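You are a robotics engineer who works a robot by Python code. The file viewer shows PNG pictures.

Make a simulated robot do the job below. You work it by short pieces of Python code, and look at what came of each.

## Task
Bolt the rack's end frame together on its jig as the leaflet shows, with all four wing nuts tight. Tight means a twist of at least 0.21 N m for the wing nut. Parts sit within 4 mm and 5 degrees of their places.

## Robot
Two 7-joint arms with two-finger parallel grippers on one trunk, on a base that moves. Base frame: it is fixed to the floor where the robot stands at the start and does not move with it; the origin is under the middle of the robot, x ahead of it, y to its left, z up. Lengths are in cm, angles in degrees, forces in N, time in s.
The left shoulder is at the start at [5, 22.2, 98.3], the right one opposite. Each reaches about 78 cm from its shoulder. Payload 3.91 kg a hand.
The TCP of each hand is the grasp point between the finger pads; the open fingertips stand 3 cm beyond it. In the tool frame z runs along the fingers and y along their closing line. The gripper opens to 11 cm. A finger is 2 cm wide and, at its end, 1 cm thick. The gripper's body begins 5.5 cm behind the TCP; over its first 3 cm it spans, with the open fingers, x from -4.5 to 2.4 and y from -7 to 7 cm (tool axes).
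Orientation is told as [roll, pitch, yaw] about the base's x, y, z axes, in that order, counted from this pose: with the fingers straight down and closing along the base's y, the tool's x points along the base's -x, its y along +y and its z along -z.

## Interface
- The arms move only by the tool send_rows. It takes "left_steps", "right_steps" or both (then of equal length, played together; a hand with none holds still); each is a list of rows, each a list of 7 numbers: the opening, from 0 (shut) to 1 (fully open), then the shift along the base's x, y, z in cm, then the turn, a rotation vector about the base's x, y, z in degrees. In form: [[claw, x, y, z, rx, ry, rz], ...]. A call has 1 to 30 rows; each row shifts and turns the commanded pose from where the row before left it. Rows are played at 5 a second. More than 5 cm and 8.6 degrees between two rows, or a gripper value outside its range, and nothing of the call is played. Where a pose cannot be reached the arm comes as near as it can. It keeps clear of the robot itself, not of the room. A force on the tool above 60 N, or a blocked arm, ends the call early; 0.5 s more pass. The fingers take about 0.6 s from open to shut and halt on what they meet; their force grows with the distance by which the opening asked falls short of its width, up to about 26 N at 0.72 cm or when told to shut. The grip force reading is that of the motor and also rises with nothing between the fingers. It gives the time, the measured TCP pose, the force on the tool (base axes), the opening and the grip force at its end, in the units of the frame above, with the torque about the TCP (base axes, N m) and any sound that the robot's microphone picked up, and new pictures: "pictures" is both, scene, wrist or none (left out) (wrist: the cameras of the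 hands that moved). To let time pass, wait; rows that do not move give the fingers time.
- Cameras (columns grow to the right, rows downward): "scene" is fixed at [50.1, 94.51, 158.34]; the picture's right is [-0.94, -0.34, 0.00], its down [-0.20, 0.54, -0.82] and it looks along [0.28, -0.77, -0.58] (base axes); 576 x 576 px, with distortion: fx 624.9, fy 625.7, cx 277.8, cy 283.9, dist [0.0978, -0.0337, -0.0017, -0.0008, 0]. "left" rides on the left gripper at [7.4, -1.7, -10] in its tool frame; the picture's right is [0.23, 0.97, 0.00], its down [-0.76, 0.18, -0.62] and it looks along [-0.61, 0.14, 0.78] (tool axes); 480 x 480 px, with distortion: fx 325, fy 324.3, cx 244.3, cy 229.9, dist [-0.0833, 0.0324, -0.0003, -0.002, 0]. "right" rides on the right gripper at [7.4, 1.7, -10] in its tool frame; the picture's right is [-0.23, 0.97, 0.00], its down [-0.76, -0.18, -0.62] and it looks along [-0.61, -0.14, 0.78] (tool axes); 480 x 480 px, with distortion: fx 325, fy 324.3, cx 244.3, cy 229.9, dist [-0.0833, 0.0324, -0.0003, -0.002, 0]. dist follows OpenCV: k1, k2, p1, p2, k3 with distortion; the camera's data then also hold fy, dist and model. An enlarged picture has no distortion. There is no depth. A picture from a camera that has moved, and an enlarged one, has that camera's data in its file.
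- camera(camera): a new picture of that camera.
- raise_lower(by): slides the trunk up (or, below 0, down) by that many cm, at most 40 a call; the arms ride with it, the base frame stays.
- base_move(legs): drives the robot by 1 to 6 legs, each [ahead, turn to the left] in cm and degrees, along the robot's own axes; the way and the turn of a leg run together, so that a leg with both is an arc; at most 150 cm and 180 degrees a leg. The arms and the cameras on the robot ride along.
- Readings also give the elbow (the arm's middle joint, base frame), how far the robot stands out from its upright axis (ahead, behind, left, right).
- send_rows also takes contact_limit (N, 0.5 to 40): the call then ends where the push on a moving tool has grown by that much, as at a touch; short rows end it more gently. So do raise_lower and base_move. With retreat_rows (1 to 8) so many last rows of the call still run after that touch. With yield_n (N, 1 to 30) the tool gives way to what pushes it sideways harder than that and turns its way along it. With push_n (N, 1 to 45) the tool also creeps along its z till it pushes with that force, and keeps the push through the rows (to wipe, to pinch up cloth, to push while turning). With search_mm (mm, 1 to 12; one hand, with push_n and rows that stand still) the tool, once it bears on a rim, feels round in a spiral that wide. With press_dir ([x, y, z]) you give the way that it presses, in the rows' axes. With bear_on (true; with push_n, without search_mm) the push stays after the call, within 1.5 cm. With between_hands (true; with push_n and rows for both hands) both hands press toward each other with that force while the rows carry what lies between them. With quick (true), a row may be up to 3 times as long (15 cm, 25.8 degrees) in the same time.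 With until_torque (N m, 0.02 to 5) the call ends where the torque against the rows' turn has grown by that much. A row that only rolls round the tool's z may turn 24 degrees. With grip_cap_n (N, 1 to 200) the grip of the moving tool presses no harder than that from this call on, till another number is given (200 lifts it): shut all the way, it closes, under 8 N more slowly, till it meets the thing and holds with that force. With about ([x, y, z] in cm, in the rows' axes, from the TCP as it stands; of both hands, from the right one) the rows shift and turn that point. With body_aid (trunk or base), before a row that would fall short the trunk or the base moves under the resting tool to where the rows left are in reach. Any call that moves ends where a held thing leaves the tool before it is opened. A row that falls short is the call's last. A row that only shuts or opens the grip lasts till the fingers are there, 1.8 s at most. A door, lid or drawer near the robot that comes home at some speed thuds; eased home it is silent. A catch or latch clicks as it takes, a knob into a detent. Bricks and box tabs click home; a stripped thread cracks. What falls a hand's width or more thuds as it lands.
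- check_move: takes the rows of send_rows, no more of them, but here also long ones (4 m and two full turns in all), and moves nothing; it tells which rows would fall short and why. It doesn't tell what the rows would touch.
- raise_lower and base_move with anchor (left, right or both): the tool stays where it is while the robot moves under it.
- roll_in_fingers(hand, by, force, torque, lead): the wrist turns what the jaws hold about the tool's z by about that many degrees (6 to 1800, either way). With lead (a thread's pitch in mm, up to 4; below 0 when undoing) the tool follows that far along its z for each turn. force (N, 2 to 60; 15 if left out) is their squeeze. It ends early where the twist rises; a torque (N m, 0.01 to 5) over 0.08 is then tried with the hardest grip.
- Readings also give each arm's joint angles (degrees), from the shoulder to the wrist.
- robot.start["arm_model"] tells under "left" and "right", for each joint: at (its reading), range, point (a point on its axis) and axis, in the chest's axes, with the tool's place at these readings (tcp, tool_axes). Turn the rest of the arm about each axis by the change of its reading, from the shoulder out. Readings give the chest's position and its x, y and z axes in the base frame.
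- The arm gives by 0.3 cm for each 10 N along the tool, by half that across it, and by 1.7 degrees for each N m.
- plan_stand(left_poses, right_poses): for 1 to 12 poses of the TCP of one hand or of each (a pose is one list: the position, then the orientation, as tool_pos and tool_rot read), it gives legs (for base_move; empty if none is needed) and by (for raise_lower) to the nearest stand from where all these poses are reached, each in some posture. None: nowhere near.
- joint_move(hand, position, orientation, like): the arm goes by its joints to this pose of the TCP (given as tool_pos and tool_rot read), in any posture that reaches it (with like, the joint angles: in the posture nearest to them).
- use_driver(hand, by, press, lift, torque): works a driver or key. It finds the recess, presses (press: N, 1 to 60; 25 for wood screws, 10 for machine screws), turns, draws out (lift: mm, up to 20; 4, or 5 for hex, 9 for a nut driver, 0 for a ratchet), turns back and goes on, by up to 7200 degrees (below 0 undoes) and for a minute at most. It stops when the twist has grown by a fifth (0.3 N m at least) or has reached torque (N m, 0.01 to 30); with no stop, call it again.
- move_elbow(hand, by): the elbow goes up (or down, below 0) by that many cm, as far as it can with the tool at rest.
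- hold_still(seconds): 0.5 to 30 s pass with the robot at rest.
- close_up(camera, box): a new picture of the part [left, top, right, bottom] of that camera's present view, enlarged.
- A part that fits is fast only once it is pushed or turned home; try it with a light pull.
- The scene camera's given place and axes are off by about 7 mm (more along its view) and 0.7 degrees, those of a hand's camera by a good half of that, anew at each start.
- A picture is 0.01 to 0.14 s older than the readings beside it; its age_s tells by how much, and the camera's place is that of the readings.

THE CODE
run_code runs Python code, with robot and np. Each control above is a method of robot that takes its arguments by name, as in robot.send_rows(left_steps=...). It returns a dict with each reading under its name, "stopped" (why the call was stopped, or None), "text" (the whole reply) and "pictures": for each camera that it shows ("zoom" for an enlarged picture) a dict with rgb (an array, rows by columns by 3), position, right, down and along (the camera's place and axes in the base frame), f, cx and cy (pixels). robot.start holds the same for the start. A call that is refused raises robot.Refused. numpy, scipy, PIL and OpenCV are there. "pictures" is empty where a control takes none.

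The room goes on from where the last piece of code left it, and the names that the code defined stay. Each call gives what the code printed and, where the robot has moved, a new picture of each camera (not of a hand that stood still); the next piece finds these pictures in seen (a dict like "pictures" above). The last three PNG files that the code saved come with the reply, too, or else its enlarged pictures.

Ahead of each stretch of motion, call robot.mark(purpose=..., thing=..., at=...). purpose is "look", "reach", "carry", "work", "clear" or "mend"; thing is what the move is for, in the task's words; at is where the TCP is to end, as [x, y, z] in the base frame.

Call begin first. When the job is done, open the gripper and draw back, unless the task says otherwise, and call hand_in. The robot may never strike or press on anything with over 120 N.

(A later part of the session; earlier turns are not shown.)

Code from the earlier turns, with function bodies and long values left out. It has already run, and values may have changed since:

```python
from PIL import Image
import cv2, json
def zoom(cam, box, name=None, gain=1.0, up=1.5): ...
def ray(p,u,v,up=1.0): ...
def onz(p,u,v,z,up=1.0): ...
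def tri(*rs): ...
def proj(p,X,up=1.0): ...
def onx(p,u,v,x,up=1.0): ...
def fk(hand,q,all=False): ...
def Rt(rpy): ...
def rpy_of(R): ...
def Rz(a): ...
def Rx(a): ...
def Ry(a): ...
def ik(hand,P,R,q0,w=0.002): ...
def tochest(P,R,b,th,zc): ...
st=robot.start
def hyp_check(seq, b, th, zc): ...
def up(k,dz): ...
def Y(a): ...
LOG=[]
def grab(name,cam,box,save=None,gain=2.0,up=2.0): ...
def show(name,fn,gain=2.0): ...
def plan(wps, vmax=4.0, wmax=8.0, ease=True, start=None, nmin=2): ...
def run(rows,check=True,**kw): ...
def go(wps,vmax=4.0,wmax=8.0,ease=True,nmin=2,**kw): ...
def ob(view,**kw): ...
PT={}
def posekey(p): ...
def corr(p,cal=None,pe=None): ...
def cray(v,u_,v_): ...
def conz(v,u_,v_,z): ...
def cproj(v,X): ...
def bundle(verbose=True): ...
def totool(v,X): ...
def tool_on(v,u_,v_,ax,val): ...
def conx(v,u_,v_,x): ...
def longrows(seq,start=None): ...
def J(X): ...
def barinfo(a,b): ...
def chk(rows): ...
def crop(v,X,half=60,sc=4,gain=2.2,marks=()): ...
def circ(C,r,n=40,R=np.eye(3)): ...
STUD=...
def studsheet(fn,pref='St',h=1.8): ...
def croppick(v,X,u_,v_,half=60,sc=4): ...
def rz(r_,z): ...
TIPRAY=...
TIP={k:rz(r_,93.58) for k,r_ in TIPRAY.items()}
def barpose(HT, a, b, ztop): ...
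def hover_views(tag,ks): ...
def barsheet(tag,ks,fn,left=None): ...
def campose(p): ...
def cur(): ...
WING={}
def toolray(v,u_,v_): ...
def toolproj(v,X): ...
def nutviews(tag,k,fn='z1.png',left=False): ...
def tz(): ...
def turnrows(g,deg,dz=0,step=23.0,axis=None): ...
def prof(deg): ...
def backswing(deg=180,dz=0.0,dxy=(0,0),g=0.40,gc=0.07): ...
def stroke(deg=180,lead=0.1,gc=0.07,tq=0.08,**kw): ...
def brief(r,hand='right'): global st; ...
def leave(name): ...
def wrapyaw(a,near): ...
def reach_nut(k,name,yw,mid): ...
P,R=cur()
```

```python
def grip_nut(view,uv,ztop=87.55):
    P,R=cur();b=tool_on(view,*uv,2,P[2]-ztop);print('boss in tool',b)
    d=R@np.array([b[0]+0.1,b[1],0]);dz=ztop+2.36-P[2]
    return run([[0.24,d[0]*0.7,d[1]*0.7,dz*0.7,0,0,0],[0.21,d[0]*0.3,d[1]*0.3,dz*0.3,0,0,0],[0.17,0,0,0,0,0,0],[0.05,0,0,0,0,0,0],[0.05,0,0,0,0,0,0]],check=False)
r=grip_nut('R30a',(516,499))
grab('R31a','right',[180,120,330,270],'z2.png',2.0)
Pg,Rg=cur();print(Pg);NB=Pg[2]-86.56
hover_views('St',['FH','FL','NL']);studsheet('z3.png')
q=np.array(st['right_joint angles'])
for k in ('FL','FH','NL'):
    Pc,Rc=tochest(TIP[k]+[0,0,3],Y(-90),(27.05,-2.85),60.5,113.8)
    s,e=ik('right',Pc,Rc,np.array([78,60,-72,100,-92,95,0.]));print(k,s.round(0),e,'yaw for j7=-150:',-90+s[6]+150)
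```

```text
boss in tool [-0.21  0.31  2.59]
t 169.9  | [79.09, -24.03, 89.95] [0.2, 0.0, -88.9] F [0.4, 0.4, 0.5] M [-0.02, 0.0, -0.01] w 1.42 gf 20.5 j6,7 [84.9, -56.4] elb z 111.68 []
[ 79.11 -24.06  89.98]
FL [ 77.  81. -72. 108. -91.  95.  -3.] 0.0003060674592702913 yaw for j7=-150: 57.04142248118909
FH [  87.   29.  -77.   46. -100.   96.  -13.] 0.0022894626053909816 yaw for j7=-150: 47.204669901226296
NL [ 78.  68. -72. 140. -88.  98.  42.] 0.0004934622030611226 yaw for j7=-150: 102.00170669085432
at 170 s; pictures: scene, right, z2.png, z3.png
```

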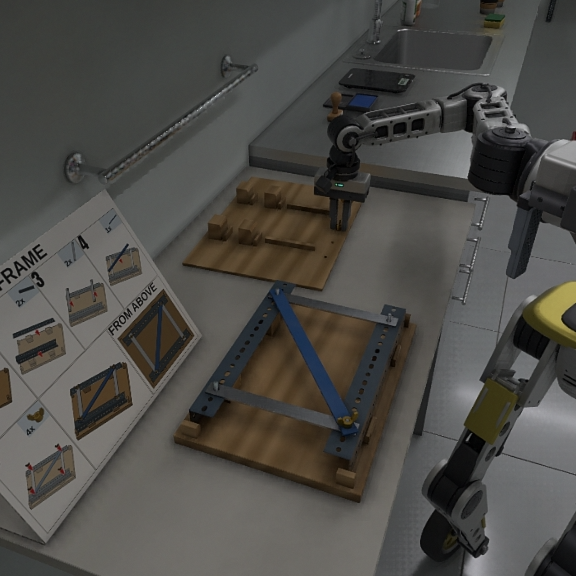

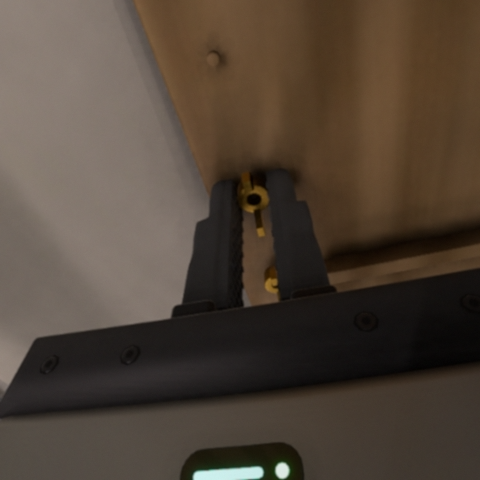

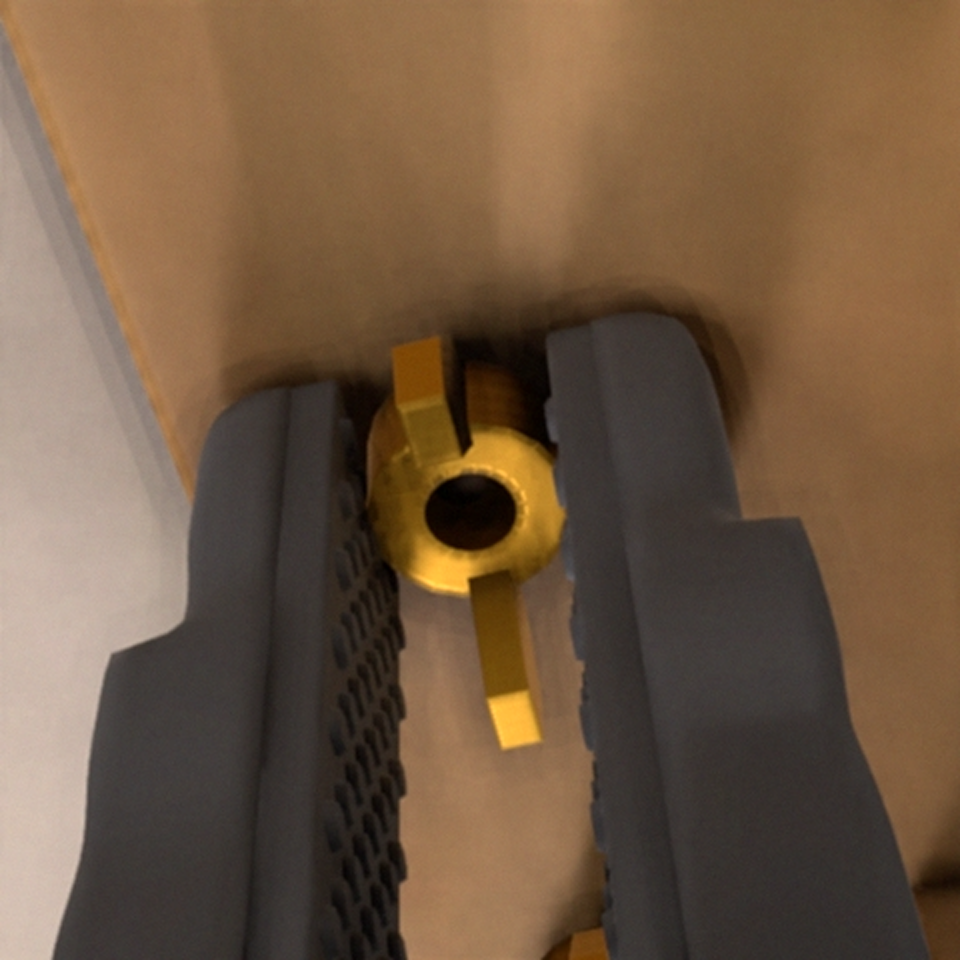

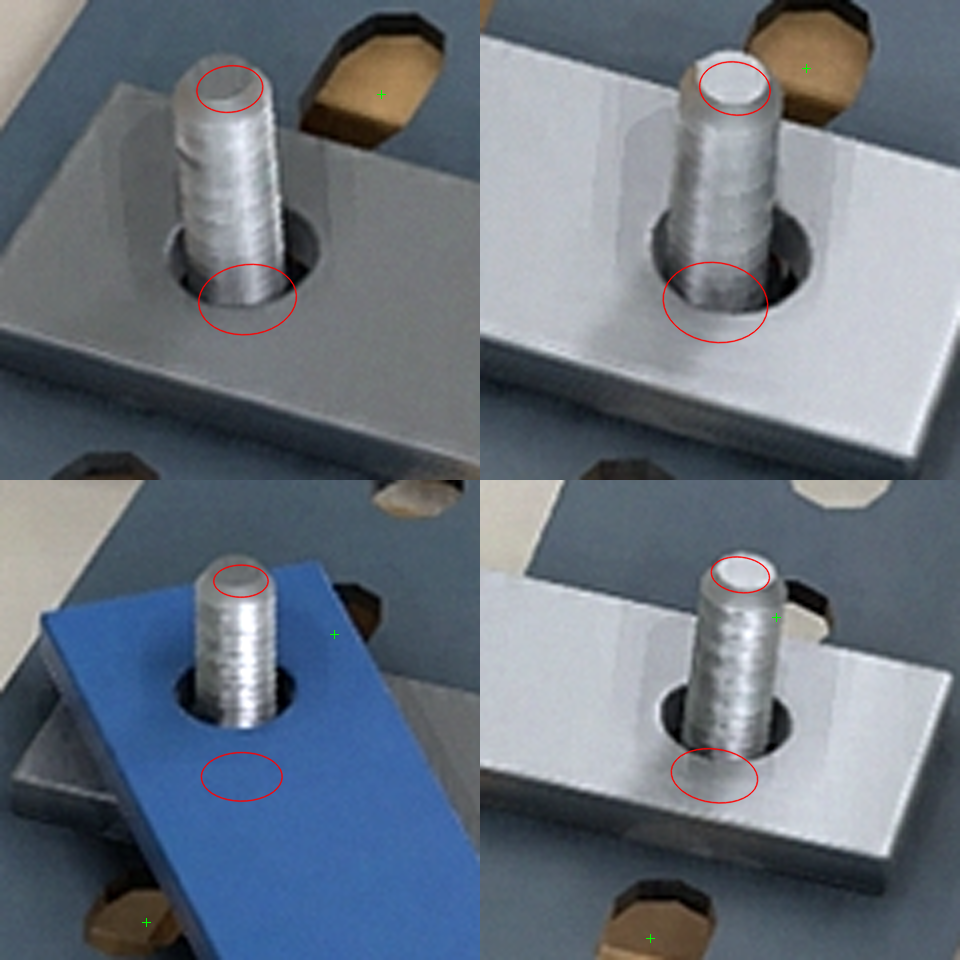

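```python
TIPRAY['NL']=croppick('StNL',STUD['NL']+[0,0,0.5],265,92);TIP['NL']=rz(TIPRAY['NL'],93.58);print(TIP['NL'])
NB=3.38
def carry_nut(name,k,yw,mid):
    Pg,Rg=cur();S_=TIP[k];Pn=np.array([S_[0],S_[1],93.58+NB+0.45])
    robot.mark(purpose='carry',thing=name,at=[float(S_[0]),float(S_[1]),96.3])
    return go([(Pg+[0,0,2.5],Rg,0.05)]+mid+[(Pn+[0,-0.7,2.8],Y(yw-3),0.05),(Pn+[0,0,1.0],Y(yw),0.05),(Pn,Y(yw),0.05)],vmax=3.6,wmax=8.2)
r=carry_nut('second wing nut','FL',57,[([79.3,-20,97],Y(-70),0.05),([80,-4,100.5],Y(-5),0.05)])
nutviews('M1','FL')
```

```text
[60.87 11.02 93.58]
t 174.5  | [81.02, 10.69, 97.33] [0.2, -0.2, 57.3] F [-0.4, -0.1, -0.9] M [0.04, 0.03, 0.0] w 1.42 gf 20.3 j6,7 [95.2, -150.5] elb z 113.44 []
nut bottom (kin) [81.02 10.54 93.86] off [ 0.1  -0.1   0.28] rpy [ 0.25 -0.21 57.26]
at 175 s; pictures: scene, right, z1.png
```

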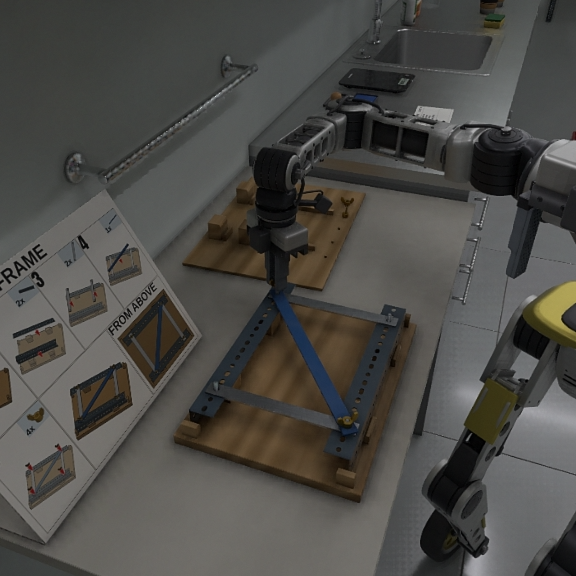

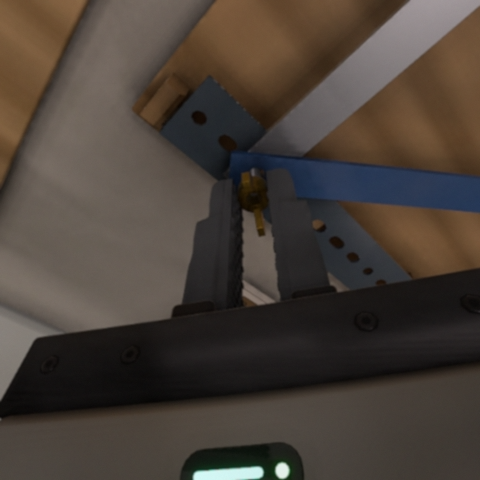

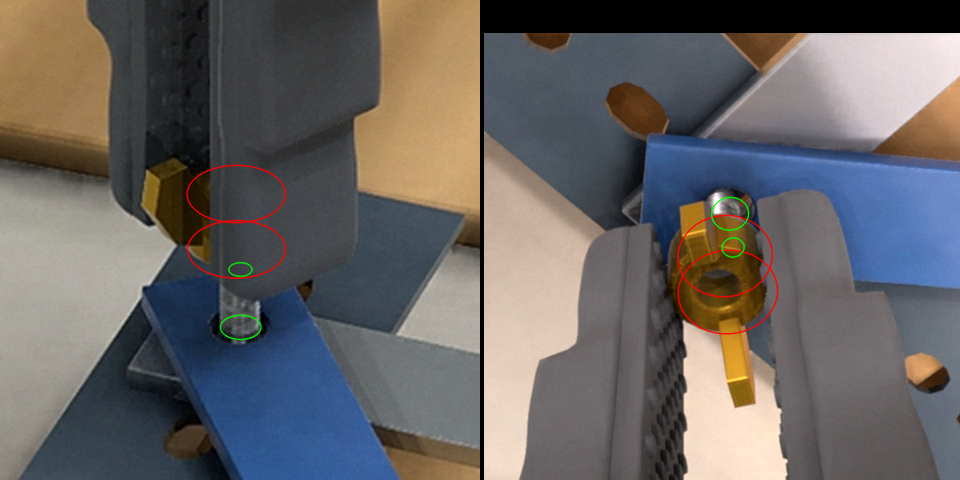

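```python
def toolview(name,fn,zs):
    p=grab(name,'right',[213,148,293,228],None,2.6,2.0)
    im=cv2.resize(np.clip(p['rgb']*2.6,0,255).astype(np.uint8),None,fx=2,fy=2,interpolation=cv2.INTER_CUBIC)
    for (z,rr,col) in zs:
        uv=toolproj(name,circ([-0.1,0,z],rr));cv2.polylines(im,[np.round(uv*16).astype(np.int32)],True,col,1,cv2.LINE_AA,4)
    Image.fromarray(im).save(fn)
P,R=cur()
toolview('M1t','z1.png',[(NB-1,0.72,(255,0,0)),(NB-1,0.33,(255,0,0)),(P[2]-92.52,0.3,(0,255,0)),(P[2]-92.52,0.45,(0,255,0))])
```

```text
at 175 s; pictures: z1.png
```

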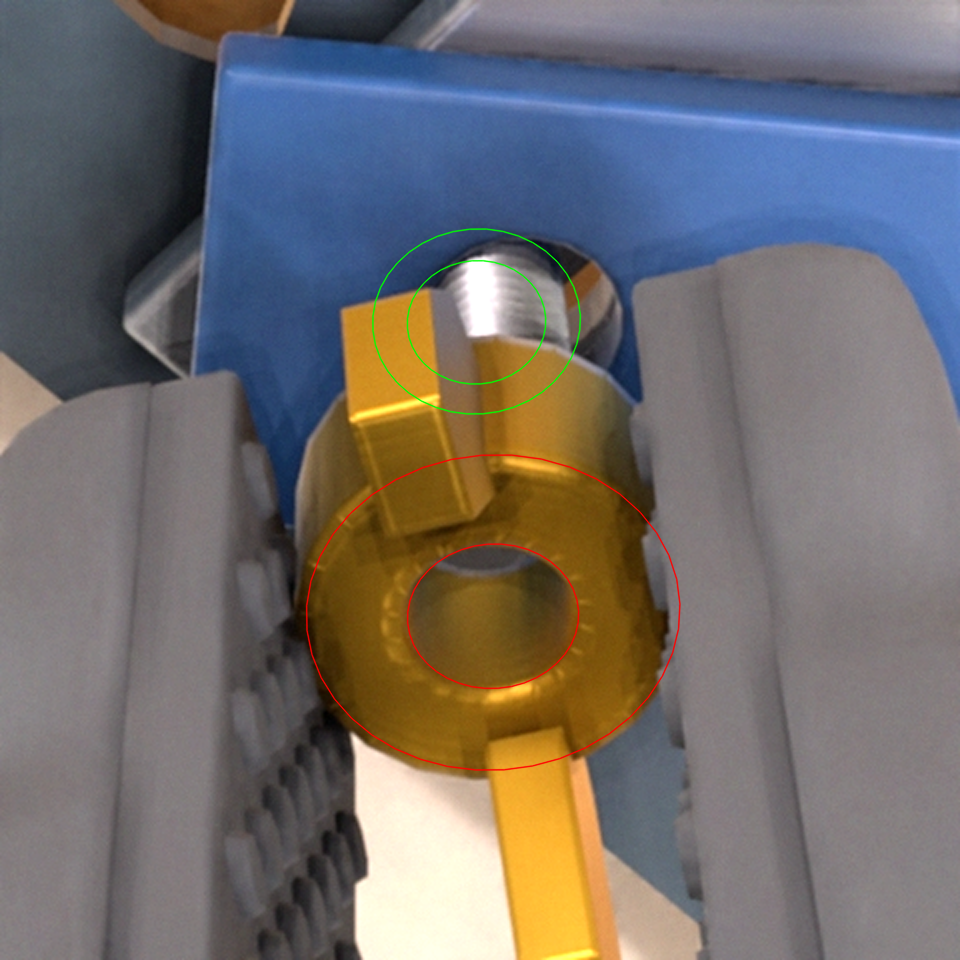

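```python
robot.mark(purpose='work',thing='second wing nut',at=[80.92,10.63,95.9])
r=run([[0.05,-0.08,0.06,-0.1,0,0.1,0],[0.05,0,0,-0.2,0,0,0],[0.05,0,0,-0.25,0,0,0],[0.05,0,0,-0.25,0,0,0]],check=False,contact_limit=4)
toolview('M2t','z1.png',[(NB-1,0.72,(255,0,0))])
print(cur()[0])
```

```text
t 175.8  | [81.04, 10.7, 96.49] [0.2, -0.2, 57.1] F [-0.9, -0.1, 0.1] M [-0.08, -0.03, 0.0] w 1.42 gf 20.5 j6,7 [94.1, -150.2] elb z 113.33 []
[80.95 10.62 96.52]
at 176 s; pictures: scene, right, z1.png
```

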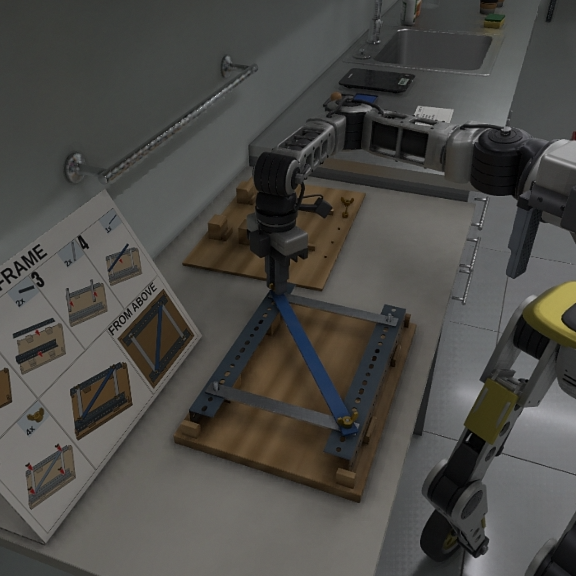

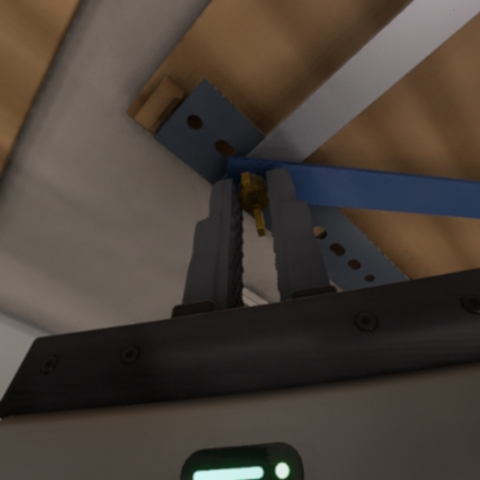

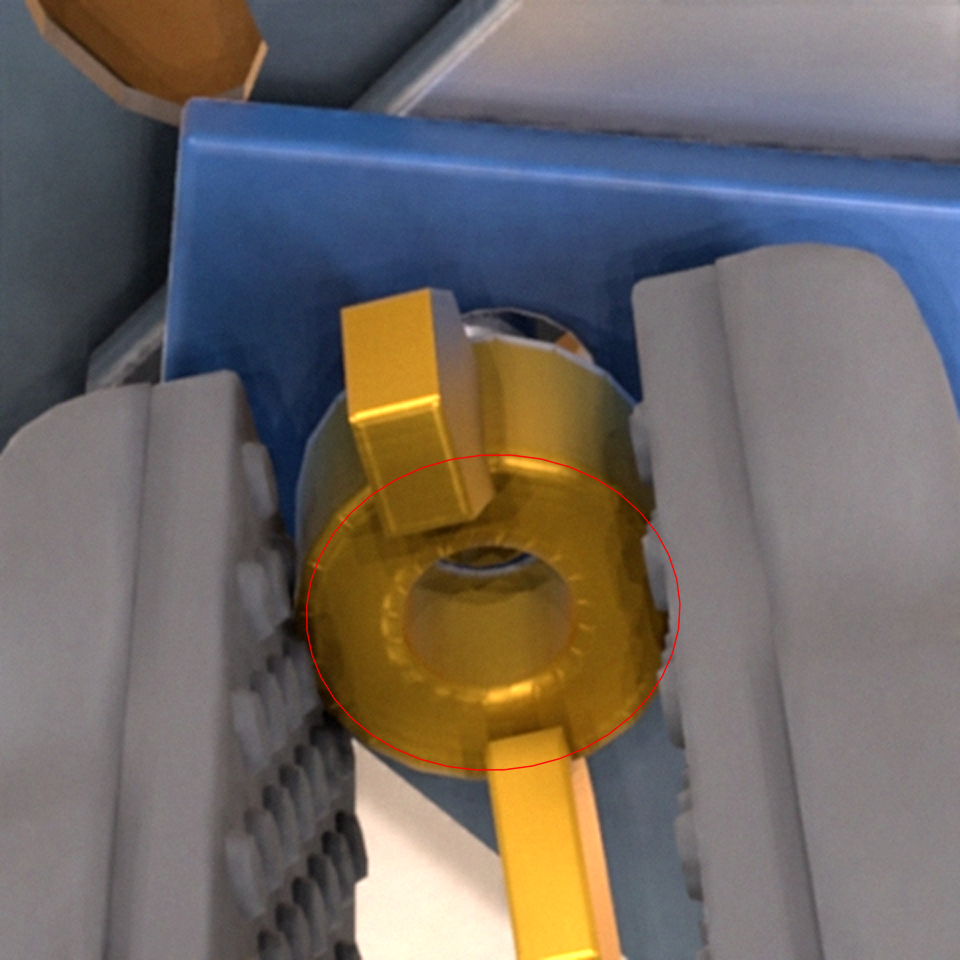

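```python
def start_thread():
    return run([[0.05,0,0,0,0,0,0]]*3+turnrows(0.05,300,step=21.5),check=False,push_n=4,until_torque=0.1)
def rundown(n,first=True,tq=0.1):
    for i in range(n):
        r=backswing(180,dz=0.15 if (i==0 and first) else 0,gc=0.04)
        r=stroke(180,lead=0.1,gc=0.04,tq=tq)
        if r['stopped']: break
    return r
r=start_thread()
toolview('M3t','z1.png',[(NB-1,0.72,(255,0,0))]);print(cur()[0])
if not r['stopped']:
    r=rundown(2)
    toolview('M4t','z2.png',[(NB-1,0.72,(255,0,0))]);print(cur()[0])
```

```text
t 179.8  | [81.01, 10.66, 96.03] [0.2, -0.3, 117.0] F [-1.2, -1.4, 3.1] M [-0.02, -0.04, 0.03] w 1.42 gf 20.1 j6,7 [95.3, 149.8] elb z 112.49 []
[80.95 10.6  96.13]
t 182.9  | [80.93, 10.56, 96.12] [0.0, -0.4, -62.7] F [-0.7, -0.3, 0.3] M [-0.04, -0.01, 0.01] w 1.41 gf 26.0 j6,7 [96.1, -30.2] elb z 112.33 []
t 185.1  | [80.87, 10.7, 96.12] [0.1, 0.0, 116.8] F [1.1, -2.6, 1.8] M [-0.01, 0.02, 0.03] w 1.41 gf 25.4 j6,7 [96.2, 150.1] elb z 112.4 []
t 188.2  | [80.87, 10.73, 96.08] [0.0, -0.4, -62.8] F [-1.2, -1.2, 0.4] M [-0.01, -0.01, 0.0] w 1.41 gf 25.9 j6,7 [96.3, -30.2] elb z 112.1 []
t 190.4  | [81.0, 10.71, 96.09] [0.1, -0.2, 117.1] F [-0.7, -0.1, -0.3] M [-0.01, -0.01, 0.03] w 1.41 gf 25.7 j6,7 [95.9, 149.9] elb z 111.95 []
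[80.97 10.62 96.02]
at 190 s; pictures: scene, right, z1.png, z2.png
```

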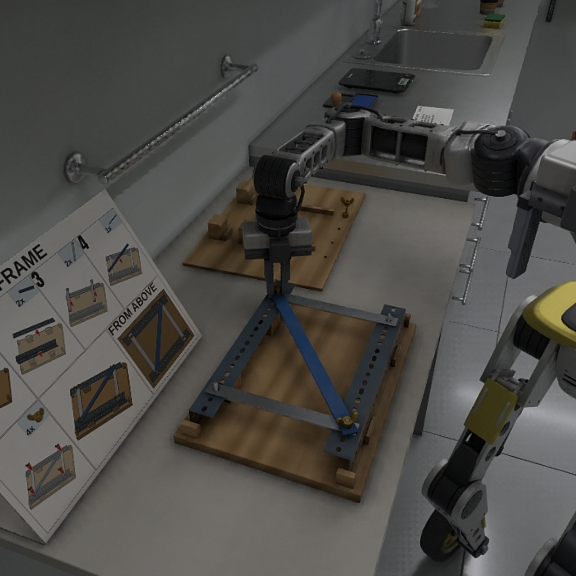

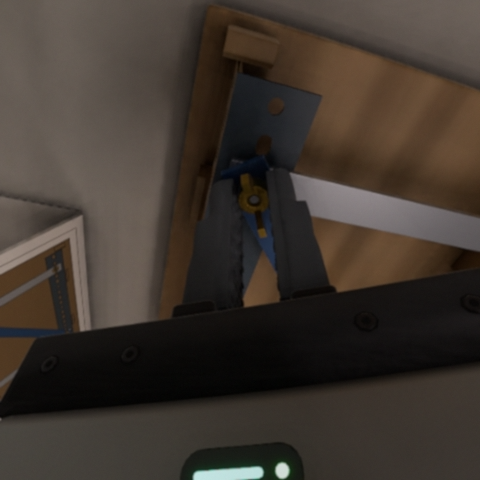

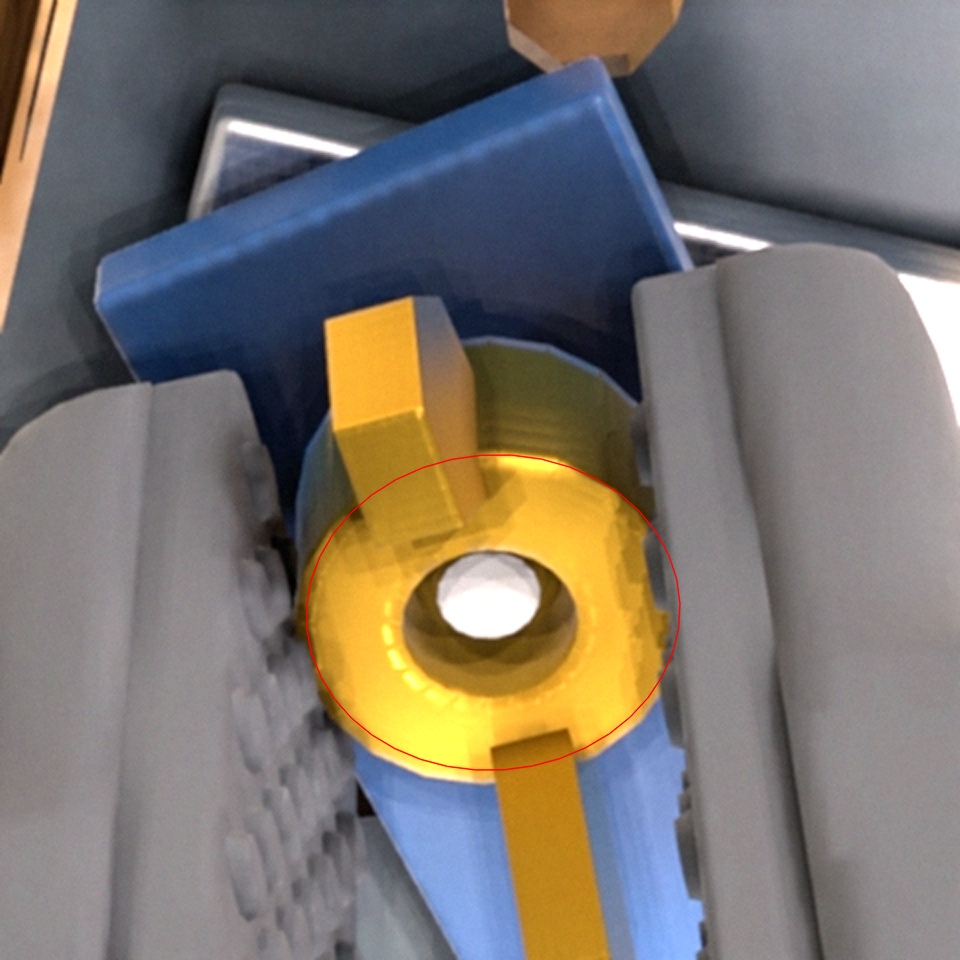

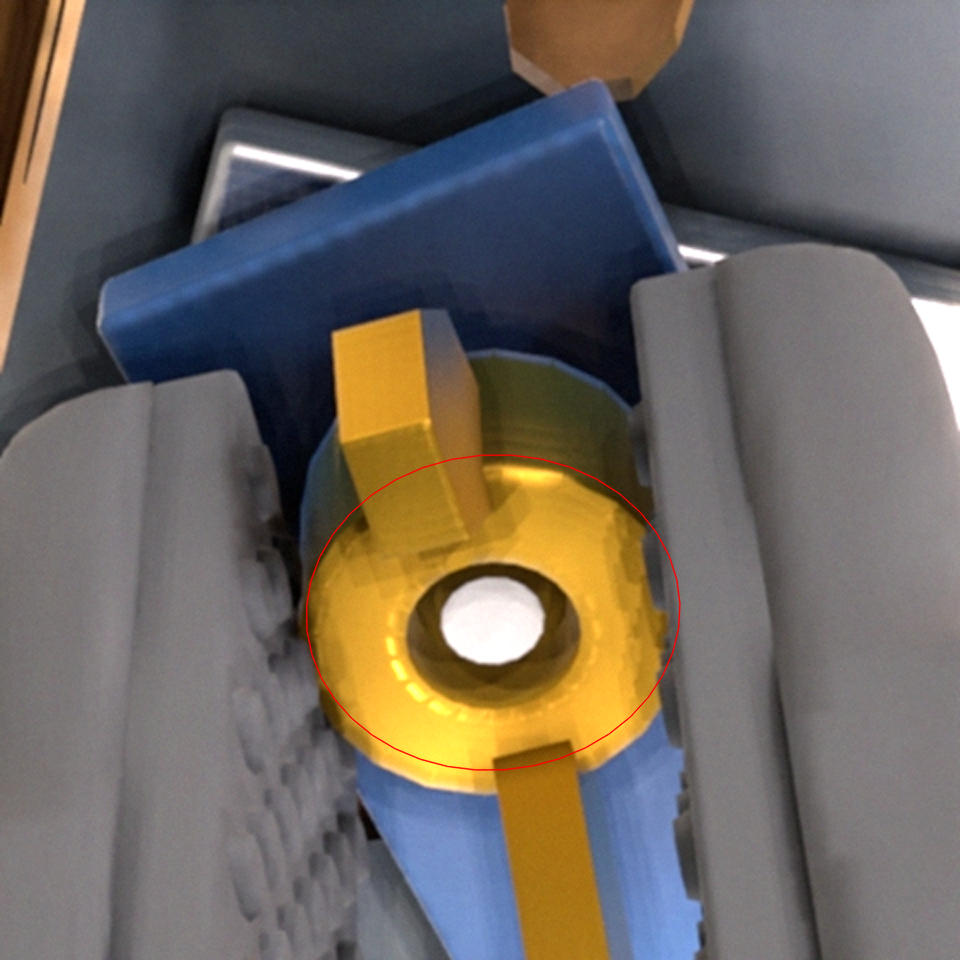

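```python
r=rundown(6,first=False)
toolview('M5t','z2.png',[(NB-1,0.72,(255,0,0))]);print(cur()[0])
```

```text
t 193.6  | [81.02, 10.76, 96.08] [-0.2, -0.1, -63.0] F [-1.5, -1.1, 0.2] M [-0.04, -0.01, 0.0] w 1.41 gf 25.8 j6,7 [96.4, -30.1] elb z 111.87 []
t 196.0  | [81.07, 10.77, 95.93] [0.1, -0.1, 116.8] F [-0.2, -0.3, -0.1] M [-0.07, 0.0, 0.02] w 1.41 gf 26.0 j6,7 [95.3, 150.0] elb z 112.27 []
t 199.1  | [81.03, 10.8, 95.95] [0.3, -0.2, -62.8] F [0.0, -0.4, 0.4] M [0.0, 0.02, -0.01] w 1.41 gf 26.0 j6,7 [95.5, -30.0] elb z 112.23 []
t 201.3  | [81.06, 10.76, 95.9] [0.0, -0.1, 116.9] F [0.2, -1.9, 2.1] M [-0.06, 0.02, 0.02] w 1.41 gf 25.3 j6,7 [95.5, 150.1] elb z 112.21 []
t 204.4  | [80.83, 10.68, 95.9] [0.2, -0.2, -62.8] F [0.0, 0.2, -0.3] M [-0.01, -0.02, 0.02] w 1.41 gf 26.0 j6,7 [95.4, -30.2] elb z 112.21 []
t 206.6  | [80.86, 10.71, 95.86] [0.3, -0.2, 116.9] F [-3.1, 2.0, -0.4] M [-0.01, 0.05, 0.04] w 1.41 gf 26.2 j6,7 [95.5, 149.8] elb z 111.98 []
t 209.7  | [80.81, 10.68, 95.87] [-0.1, -0.2, -62.8] F [-0.3, -0.7, 1.0] M [0.01, 0.01, 0.0] w 1.41 gf 25.6 j6,7 [95.8, -30.2] elb z 111.77 []
t 211.9  | [80.92, 10.78, 95.84] [-0.1, -0.1, 117.0] F [-0.6, -0.5, -0.7] M [-0.02, 0.05, 0.05] w 1.41 gf 25.5 j6,7 [95.1, 149.9] elb z 112.12 []
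t 215.0  | [80.93, 10.77, 95.67] [0.0, -0.3, -62.7] F [-0.2, -0.1, -0.3] M [-0.05, 0.05, 0.03] w 1.41 gf 26.3 j6,7 [95.3, -30.3] elb z 112.12 []
t 216.7 STOP stopped in row 7 (right hand): the torque grew by the amount asked; the commanded pose is now the measured one | [81.02, 10.88, 95.83] [-0.1, 0.0, -158.5] F [0.1, 0.3, 0.6] M [0.02, -0.05, -0.11] w 1.33 gf 24.6 j6,7 [95.7, 65.3] elb z 112.0 []
[81.07 10.73 95.77]
at 217 s; pictures: scene, right, z2.png
```

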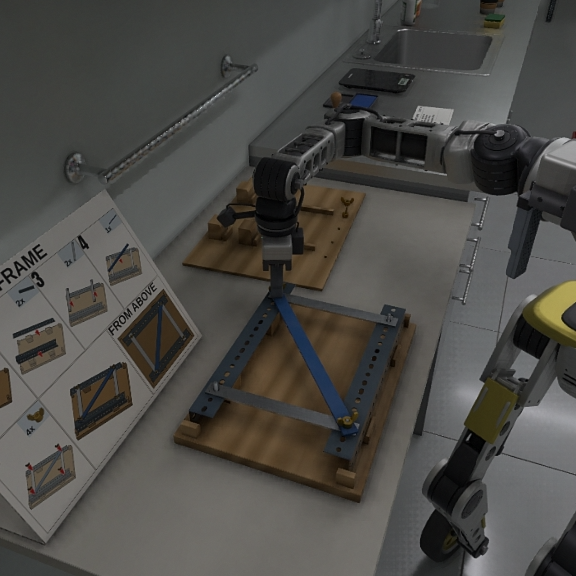

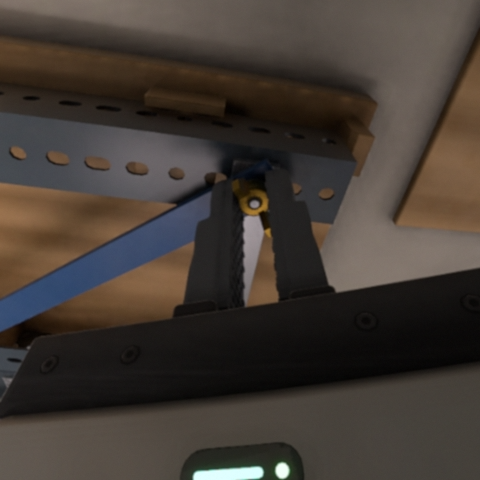

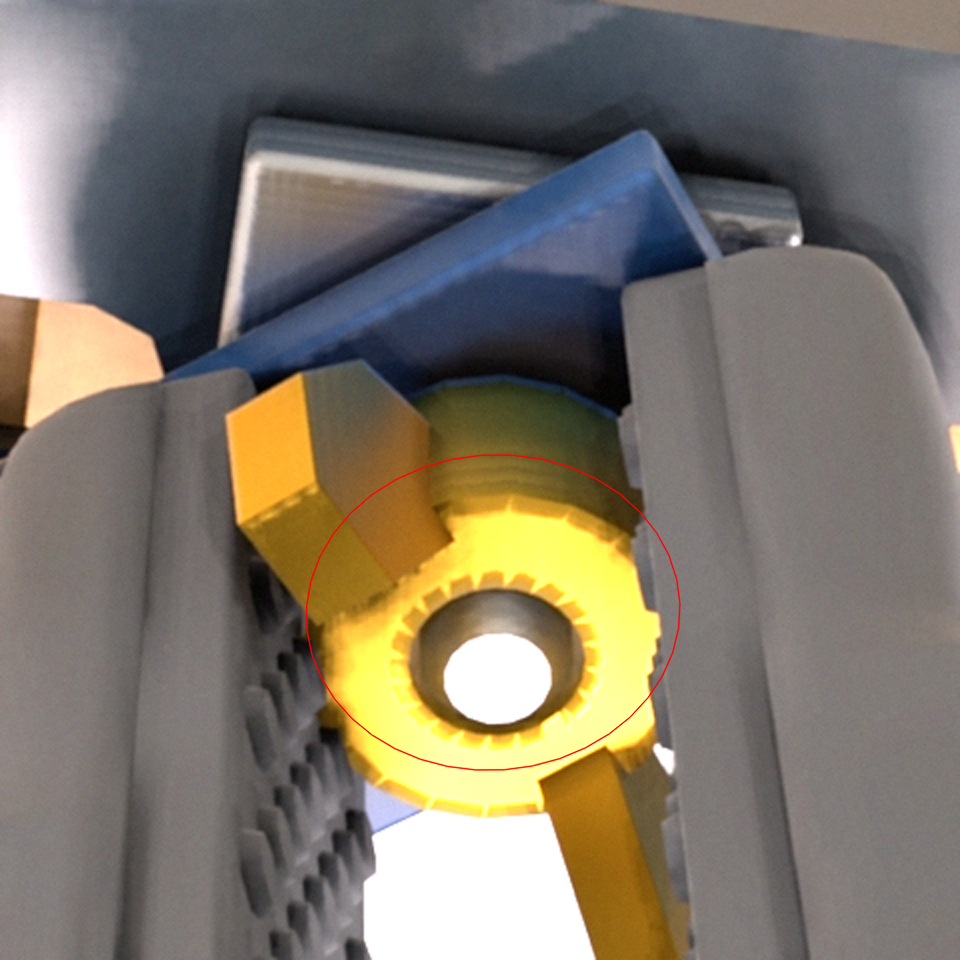

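```python
def tighten(deg,tq=None,step=3.0):
    n=int(np.ceil(deg/step));kw={} if tq is None else dict(until_torque=tq)
    return run([[0,0,0,0,0,0,-deg/n]]*n+[[0,0,0,0,0,0,0]],check=False,**kw)
r=tighten(48,tq=0.5)
toolview('M6t','z2.png',[])
```

```text
t 222.8 STOP stopped in row 12 (right hand): the torque grew by the amount asked; the commanded pose is now the measured on | [80.98, 10.86, 95.83] [0.1, 0.0, 167.6] F [0.0, 0.3, -0.6] M [0.0, -0.02, 0.13] w 1.36 gf 25.2 j6,7 [96.1, 99.2] elb z 111.9 []
at 223 s; pictures: scene, right, z2.png
```

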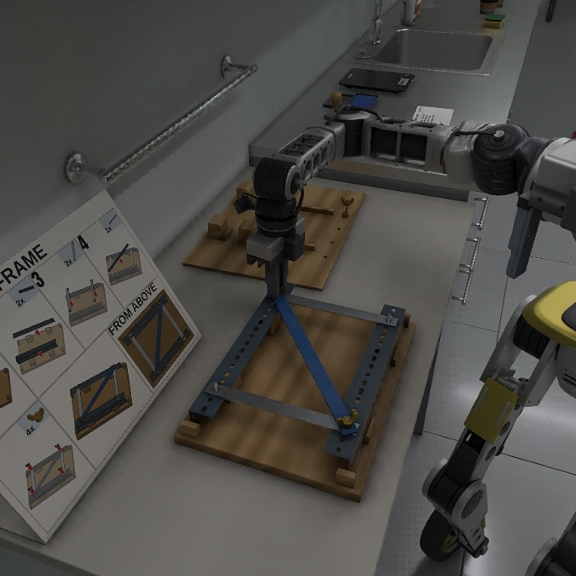

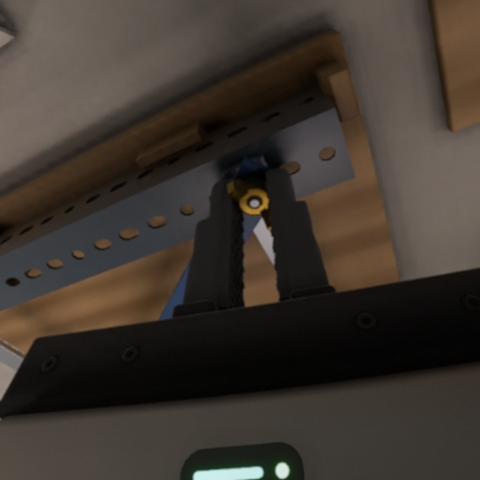

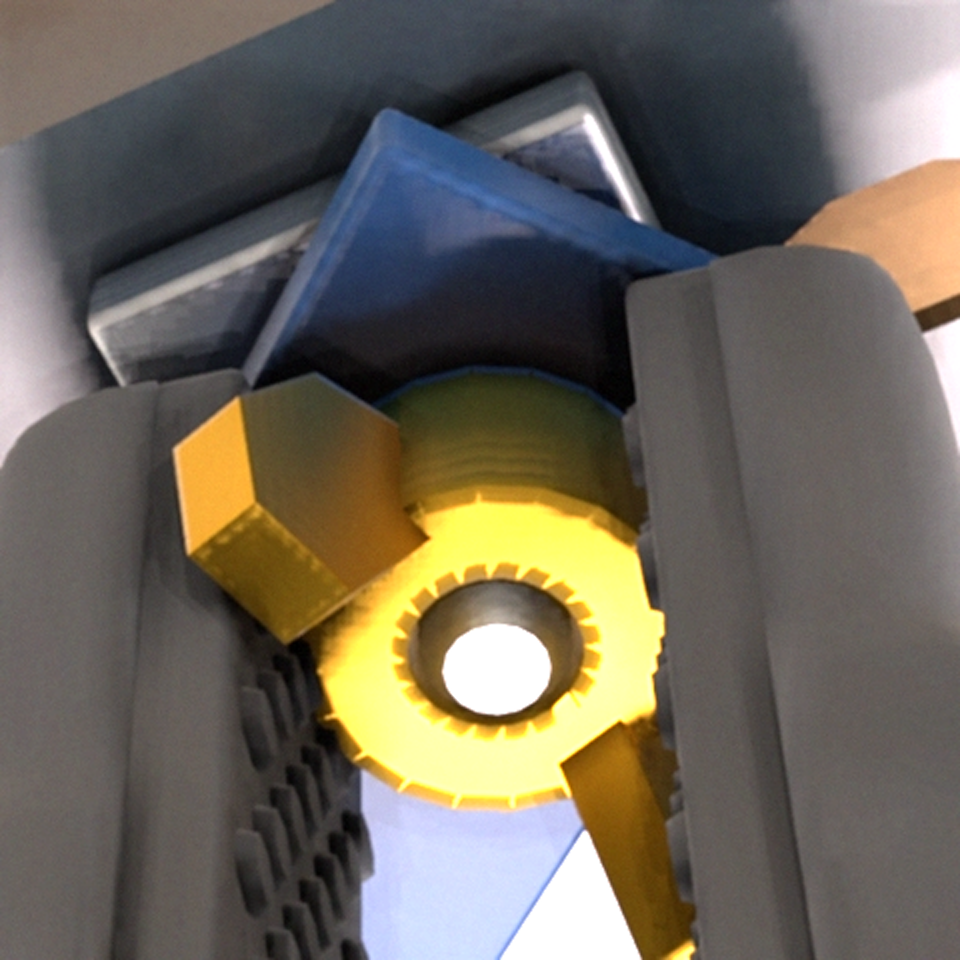

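```python
r=run([[0,0,0,0,0,0,-1.0]]*4+[[0,0,0,0,0,0,0]]*2,check=False)
toolview('M7t','z2.png',[])
```

```text
t 224.2  | [80.97, 10.86, 95.83] [0.1, 0.0, 164.7] F [1.4, -0.8, 1.1] M [0.0, 0.16, 0.46] w 1.37 gf 25.0 j6,7 [96.3, 102.2] elb z 111.57 []
at 224 s; pictures: scene, z2.png
```

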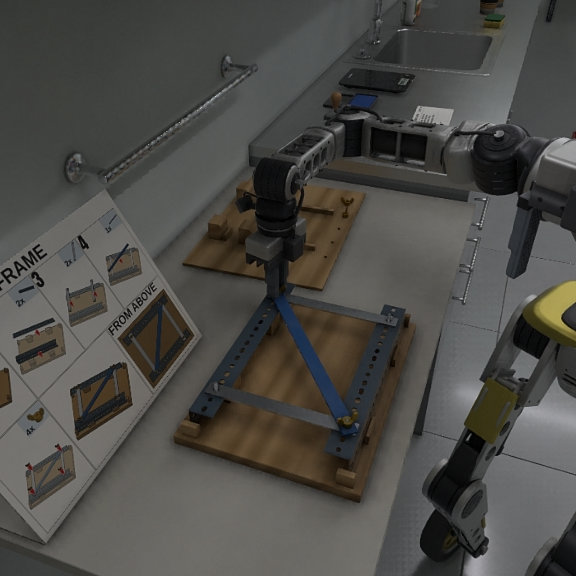

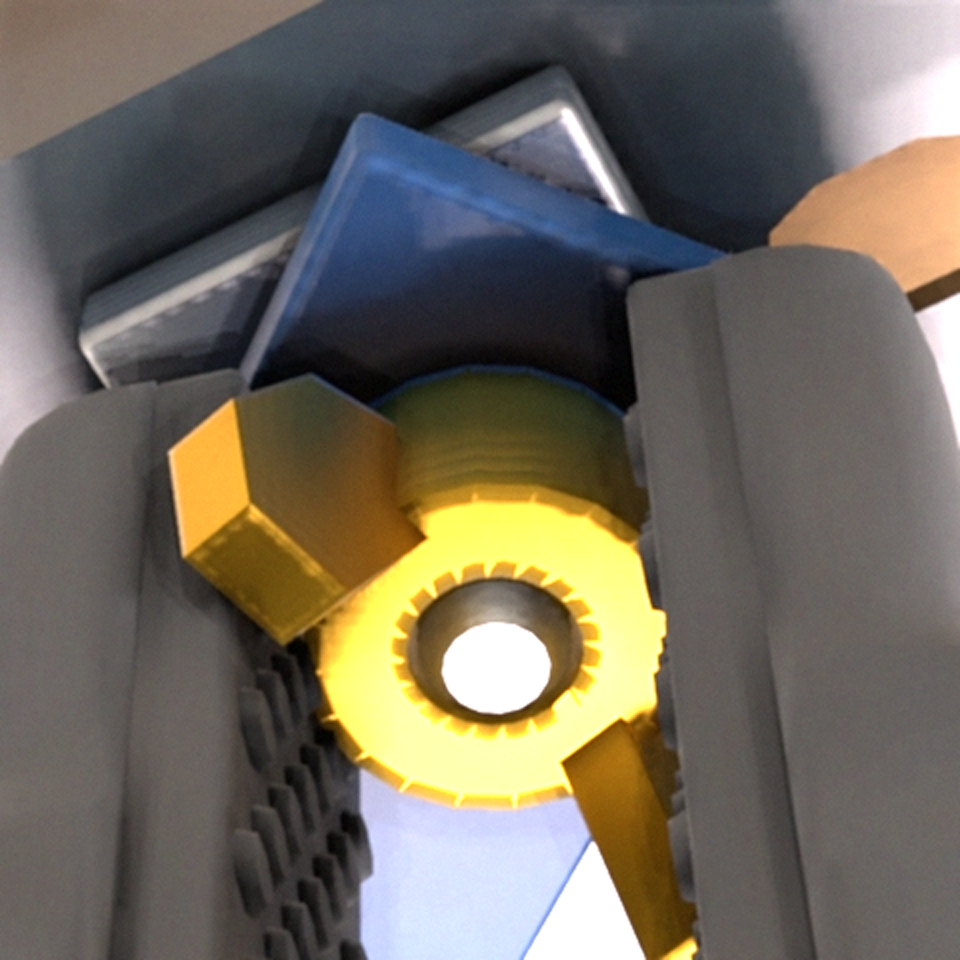

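```python
base=set(robot.start.keys())
print({k for r_ in LOG for k in r_ if k not in base})
print([l for r_ in LOG for l in r_['text'].split('\n') if any(w in l.lower() for w in ('sound','crack','click','thud','hear'))])
r=leave('second wing nut')
r=reach_nut('n3','third wing nut',WING['n3']-180,[([80.8,4,100.5],Y(178),0.33),([80,-14,100],Y(-125),0.28)])
grab('R40a','right',[180,120,330,270],'z1.png',2.0)
grab('S40b','scene',[175,255,425,505],'z3.png',2.2,1.7);
P,R=cur();print(P,rpy_of(R),R.T@(PT['n3']-P))
```

```text
{'stopped in row 7 (right hand)', "right joints allow a turn about the tool's z of", 'stopped in row 5 (right hand)', 'stopped in row 11 (right hand)', 'left_mean force', 'stopped in row 12 (right hand)', 'stopped in row 6 (right hand)', 'right_mean force', 'stopped in row 9 (right hand)'}
[]
t 225.4  | [80.98, 10.59, 98.9] [0.2, 0.0, 163.5] F [0.2, 0.8, 0.5] M [-0.03, -0.02, -0.04] w 3.95 gf 0.1 j6,7 [101.7, 103.3] elb z 112.08 []
CHECK: right hand would fall short: row 16, 17, 18 (row 16: joint 2, 6 at its end (1 is at the shoulder); short by 2.5 cm and 3.0 degrees; another posture of the arm reaches the last pose; with body_aid the robot looks for a place from which the rows are in reach)
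[81.08 10.48 98.92] [  0.19  -0.05 163.55] [ 9.74 39.36 11.5 ]
at 225 s; pictures: scene, right, z1.png, z3.png
```

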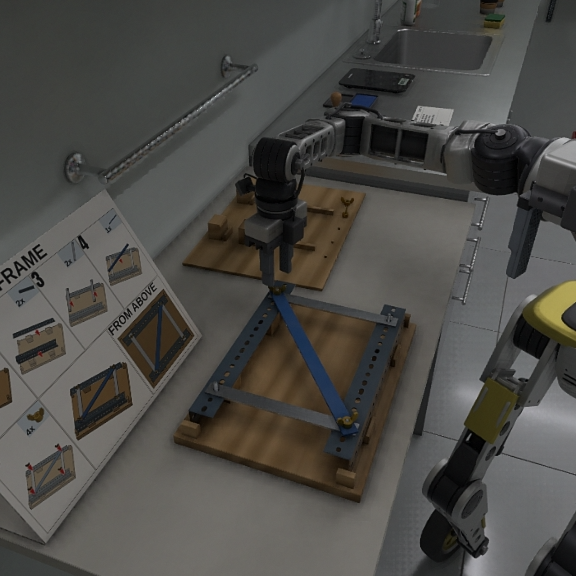

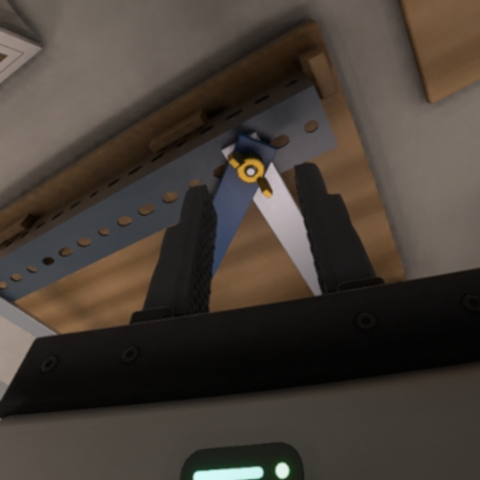

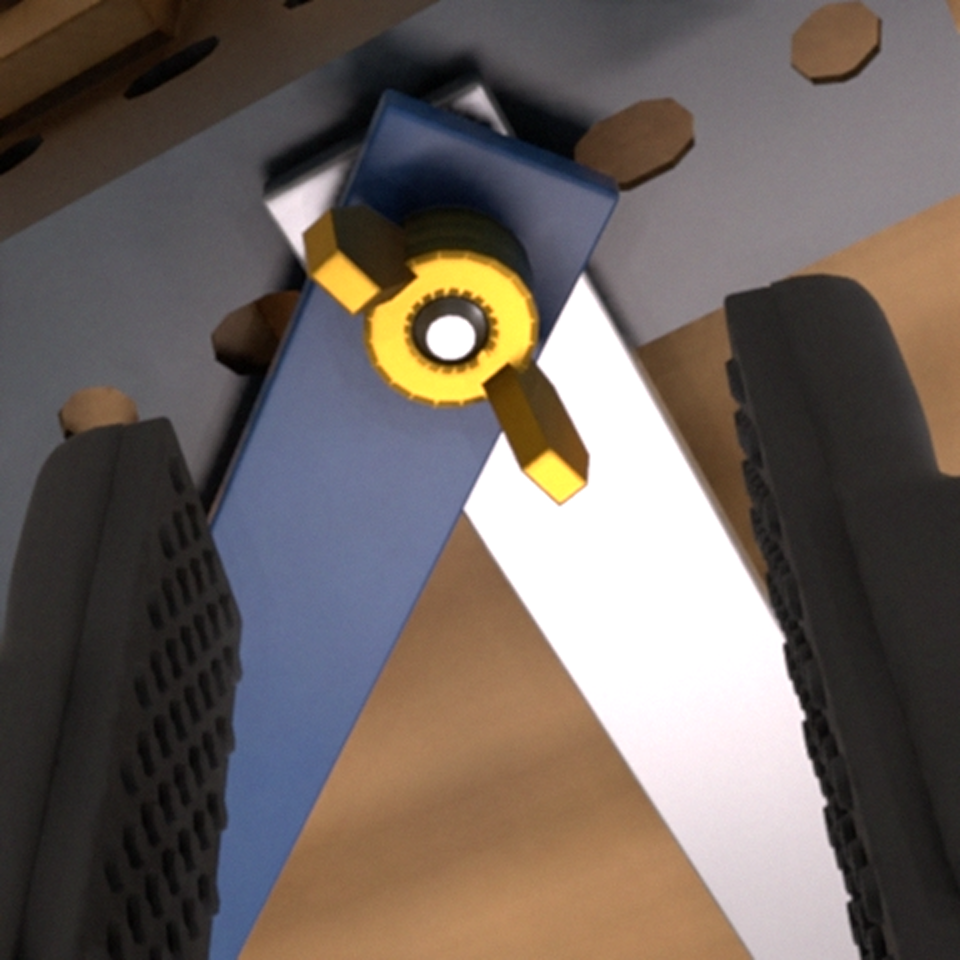

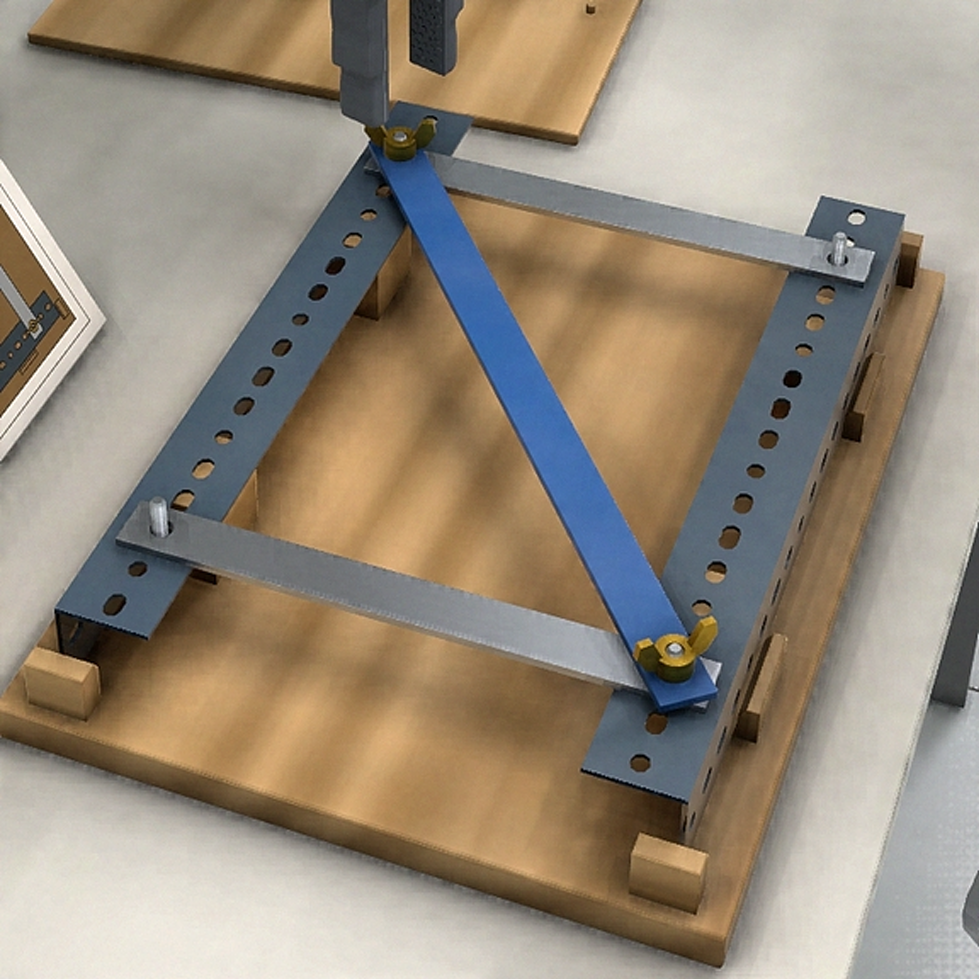

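```python
def nutpath(k,yw,mid,zs=(95.5,92.5)):
    n=PT[k]
    return plan(mid+[([n[0]-0.1,n[1]+0.8,zs[0]],Y(yw),0.26),([n[0],n[1],zs[1]],Y(yw),0.26),([n[0],n[1],90.0],Y(yw),0.26)],3.8,8)
y3=WING['n3']-180;y4=WING['n4']
for k,yw in (('n3',y3),('n3',y3+180),('n4',y4-180),('n4',y4)):
    for nm,mid,zs in (('low',[([81.5,3,99],Y(175),0.33),([82,-14,94.5],Y(-130 if abs(yw+90)<95 else 150),0.28)],(93.3,92)),
                   ('out',[([83,3,99],Y(175),0.33),([88,-16,95.5],Y(-130 if abs(yw+90)<95 else 150),0.28)],(93.3,92))):
        rows=nutpath(k,yw,mid,zs);print(k,round(yw),nm,len(rows),chk(rows[:30]))
```

```text
n3 -88 low 18 every row is in reach
n3 -88 out 18 every row is in reach
n3 92 low 17 every row is in reach
n3 92 out 18 every row is in reach
n4 -172 low 18 every row is in reach
n4 -172 out 18 every row is in reach
n4 8 low 28 every row is in reach
n4 8 out 28 every row is in reach
at 225 s; pictures: scene, 420_zoom.png, 422_zoom.png, 424_zoom.png
```

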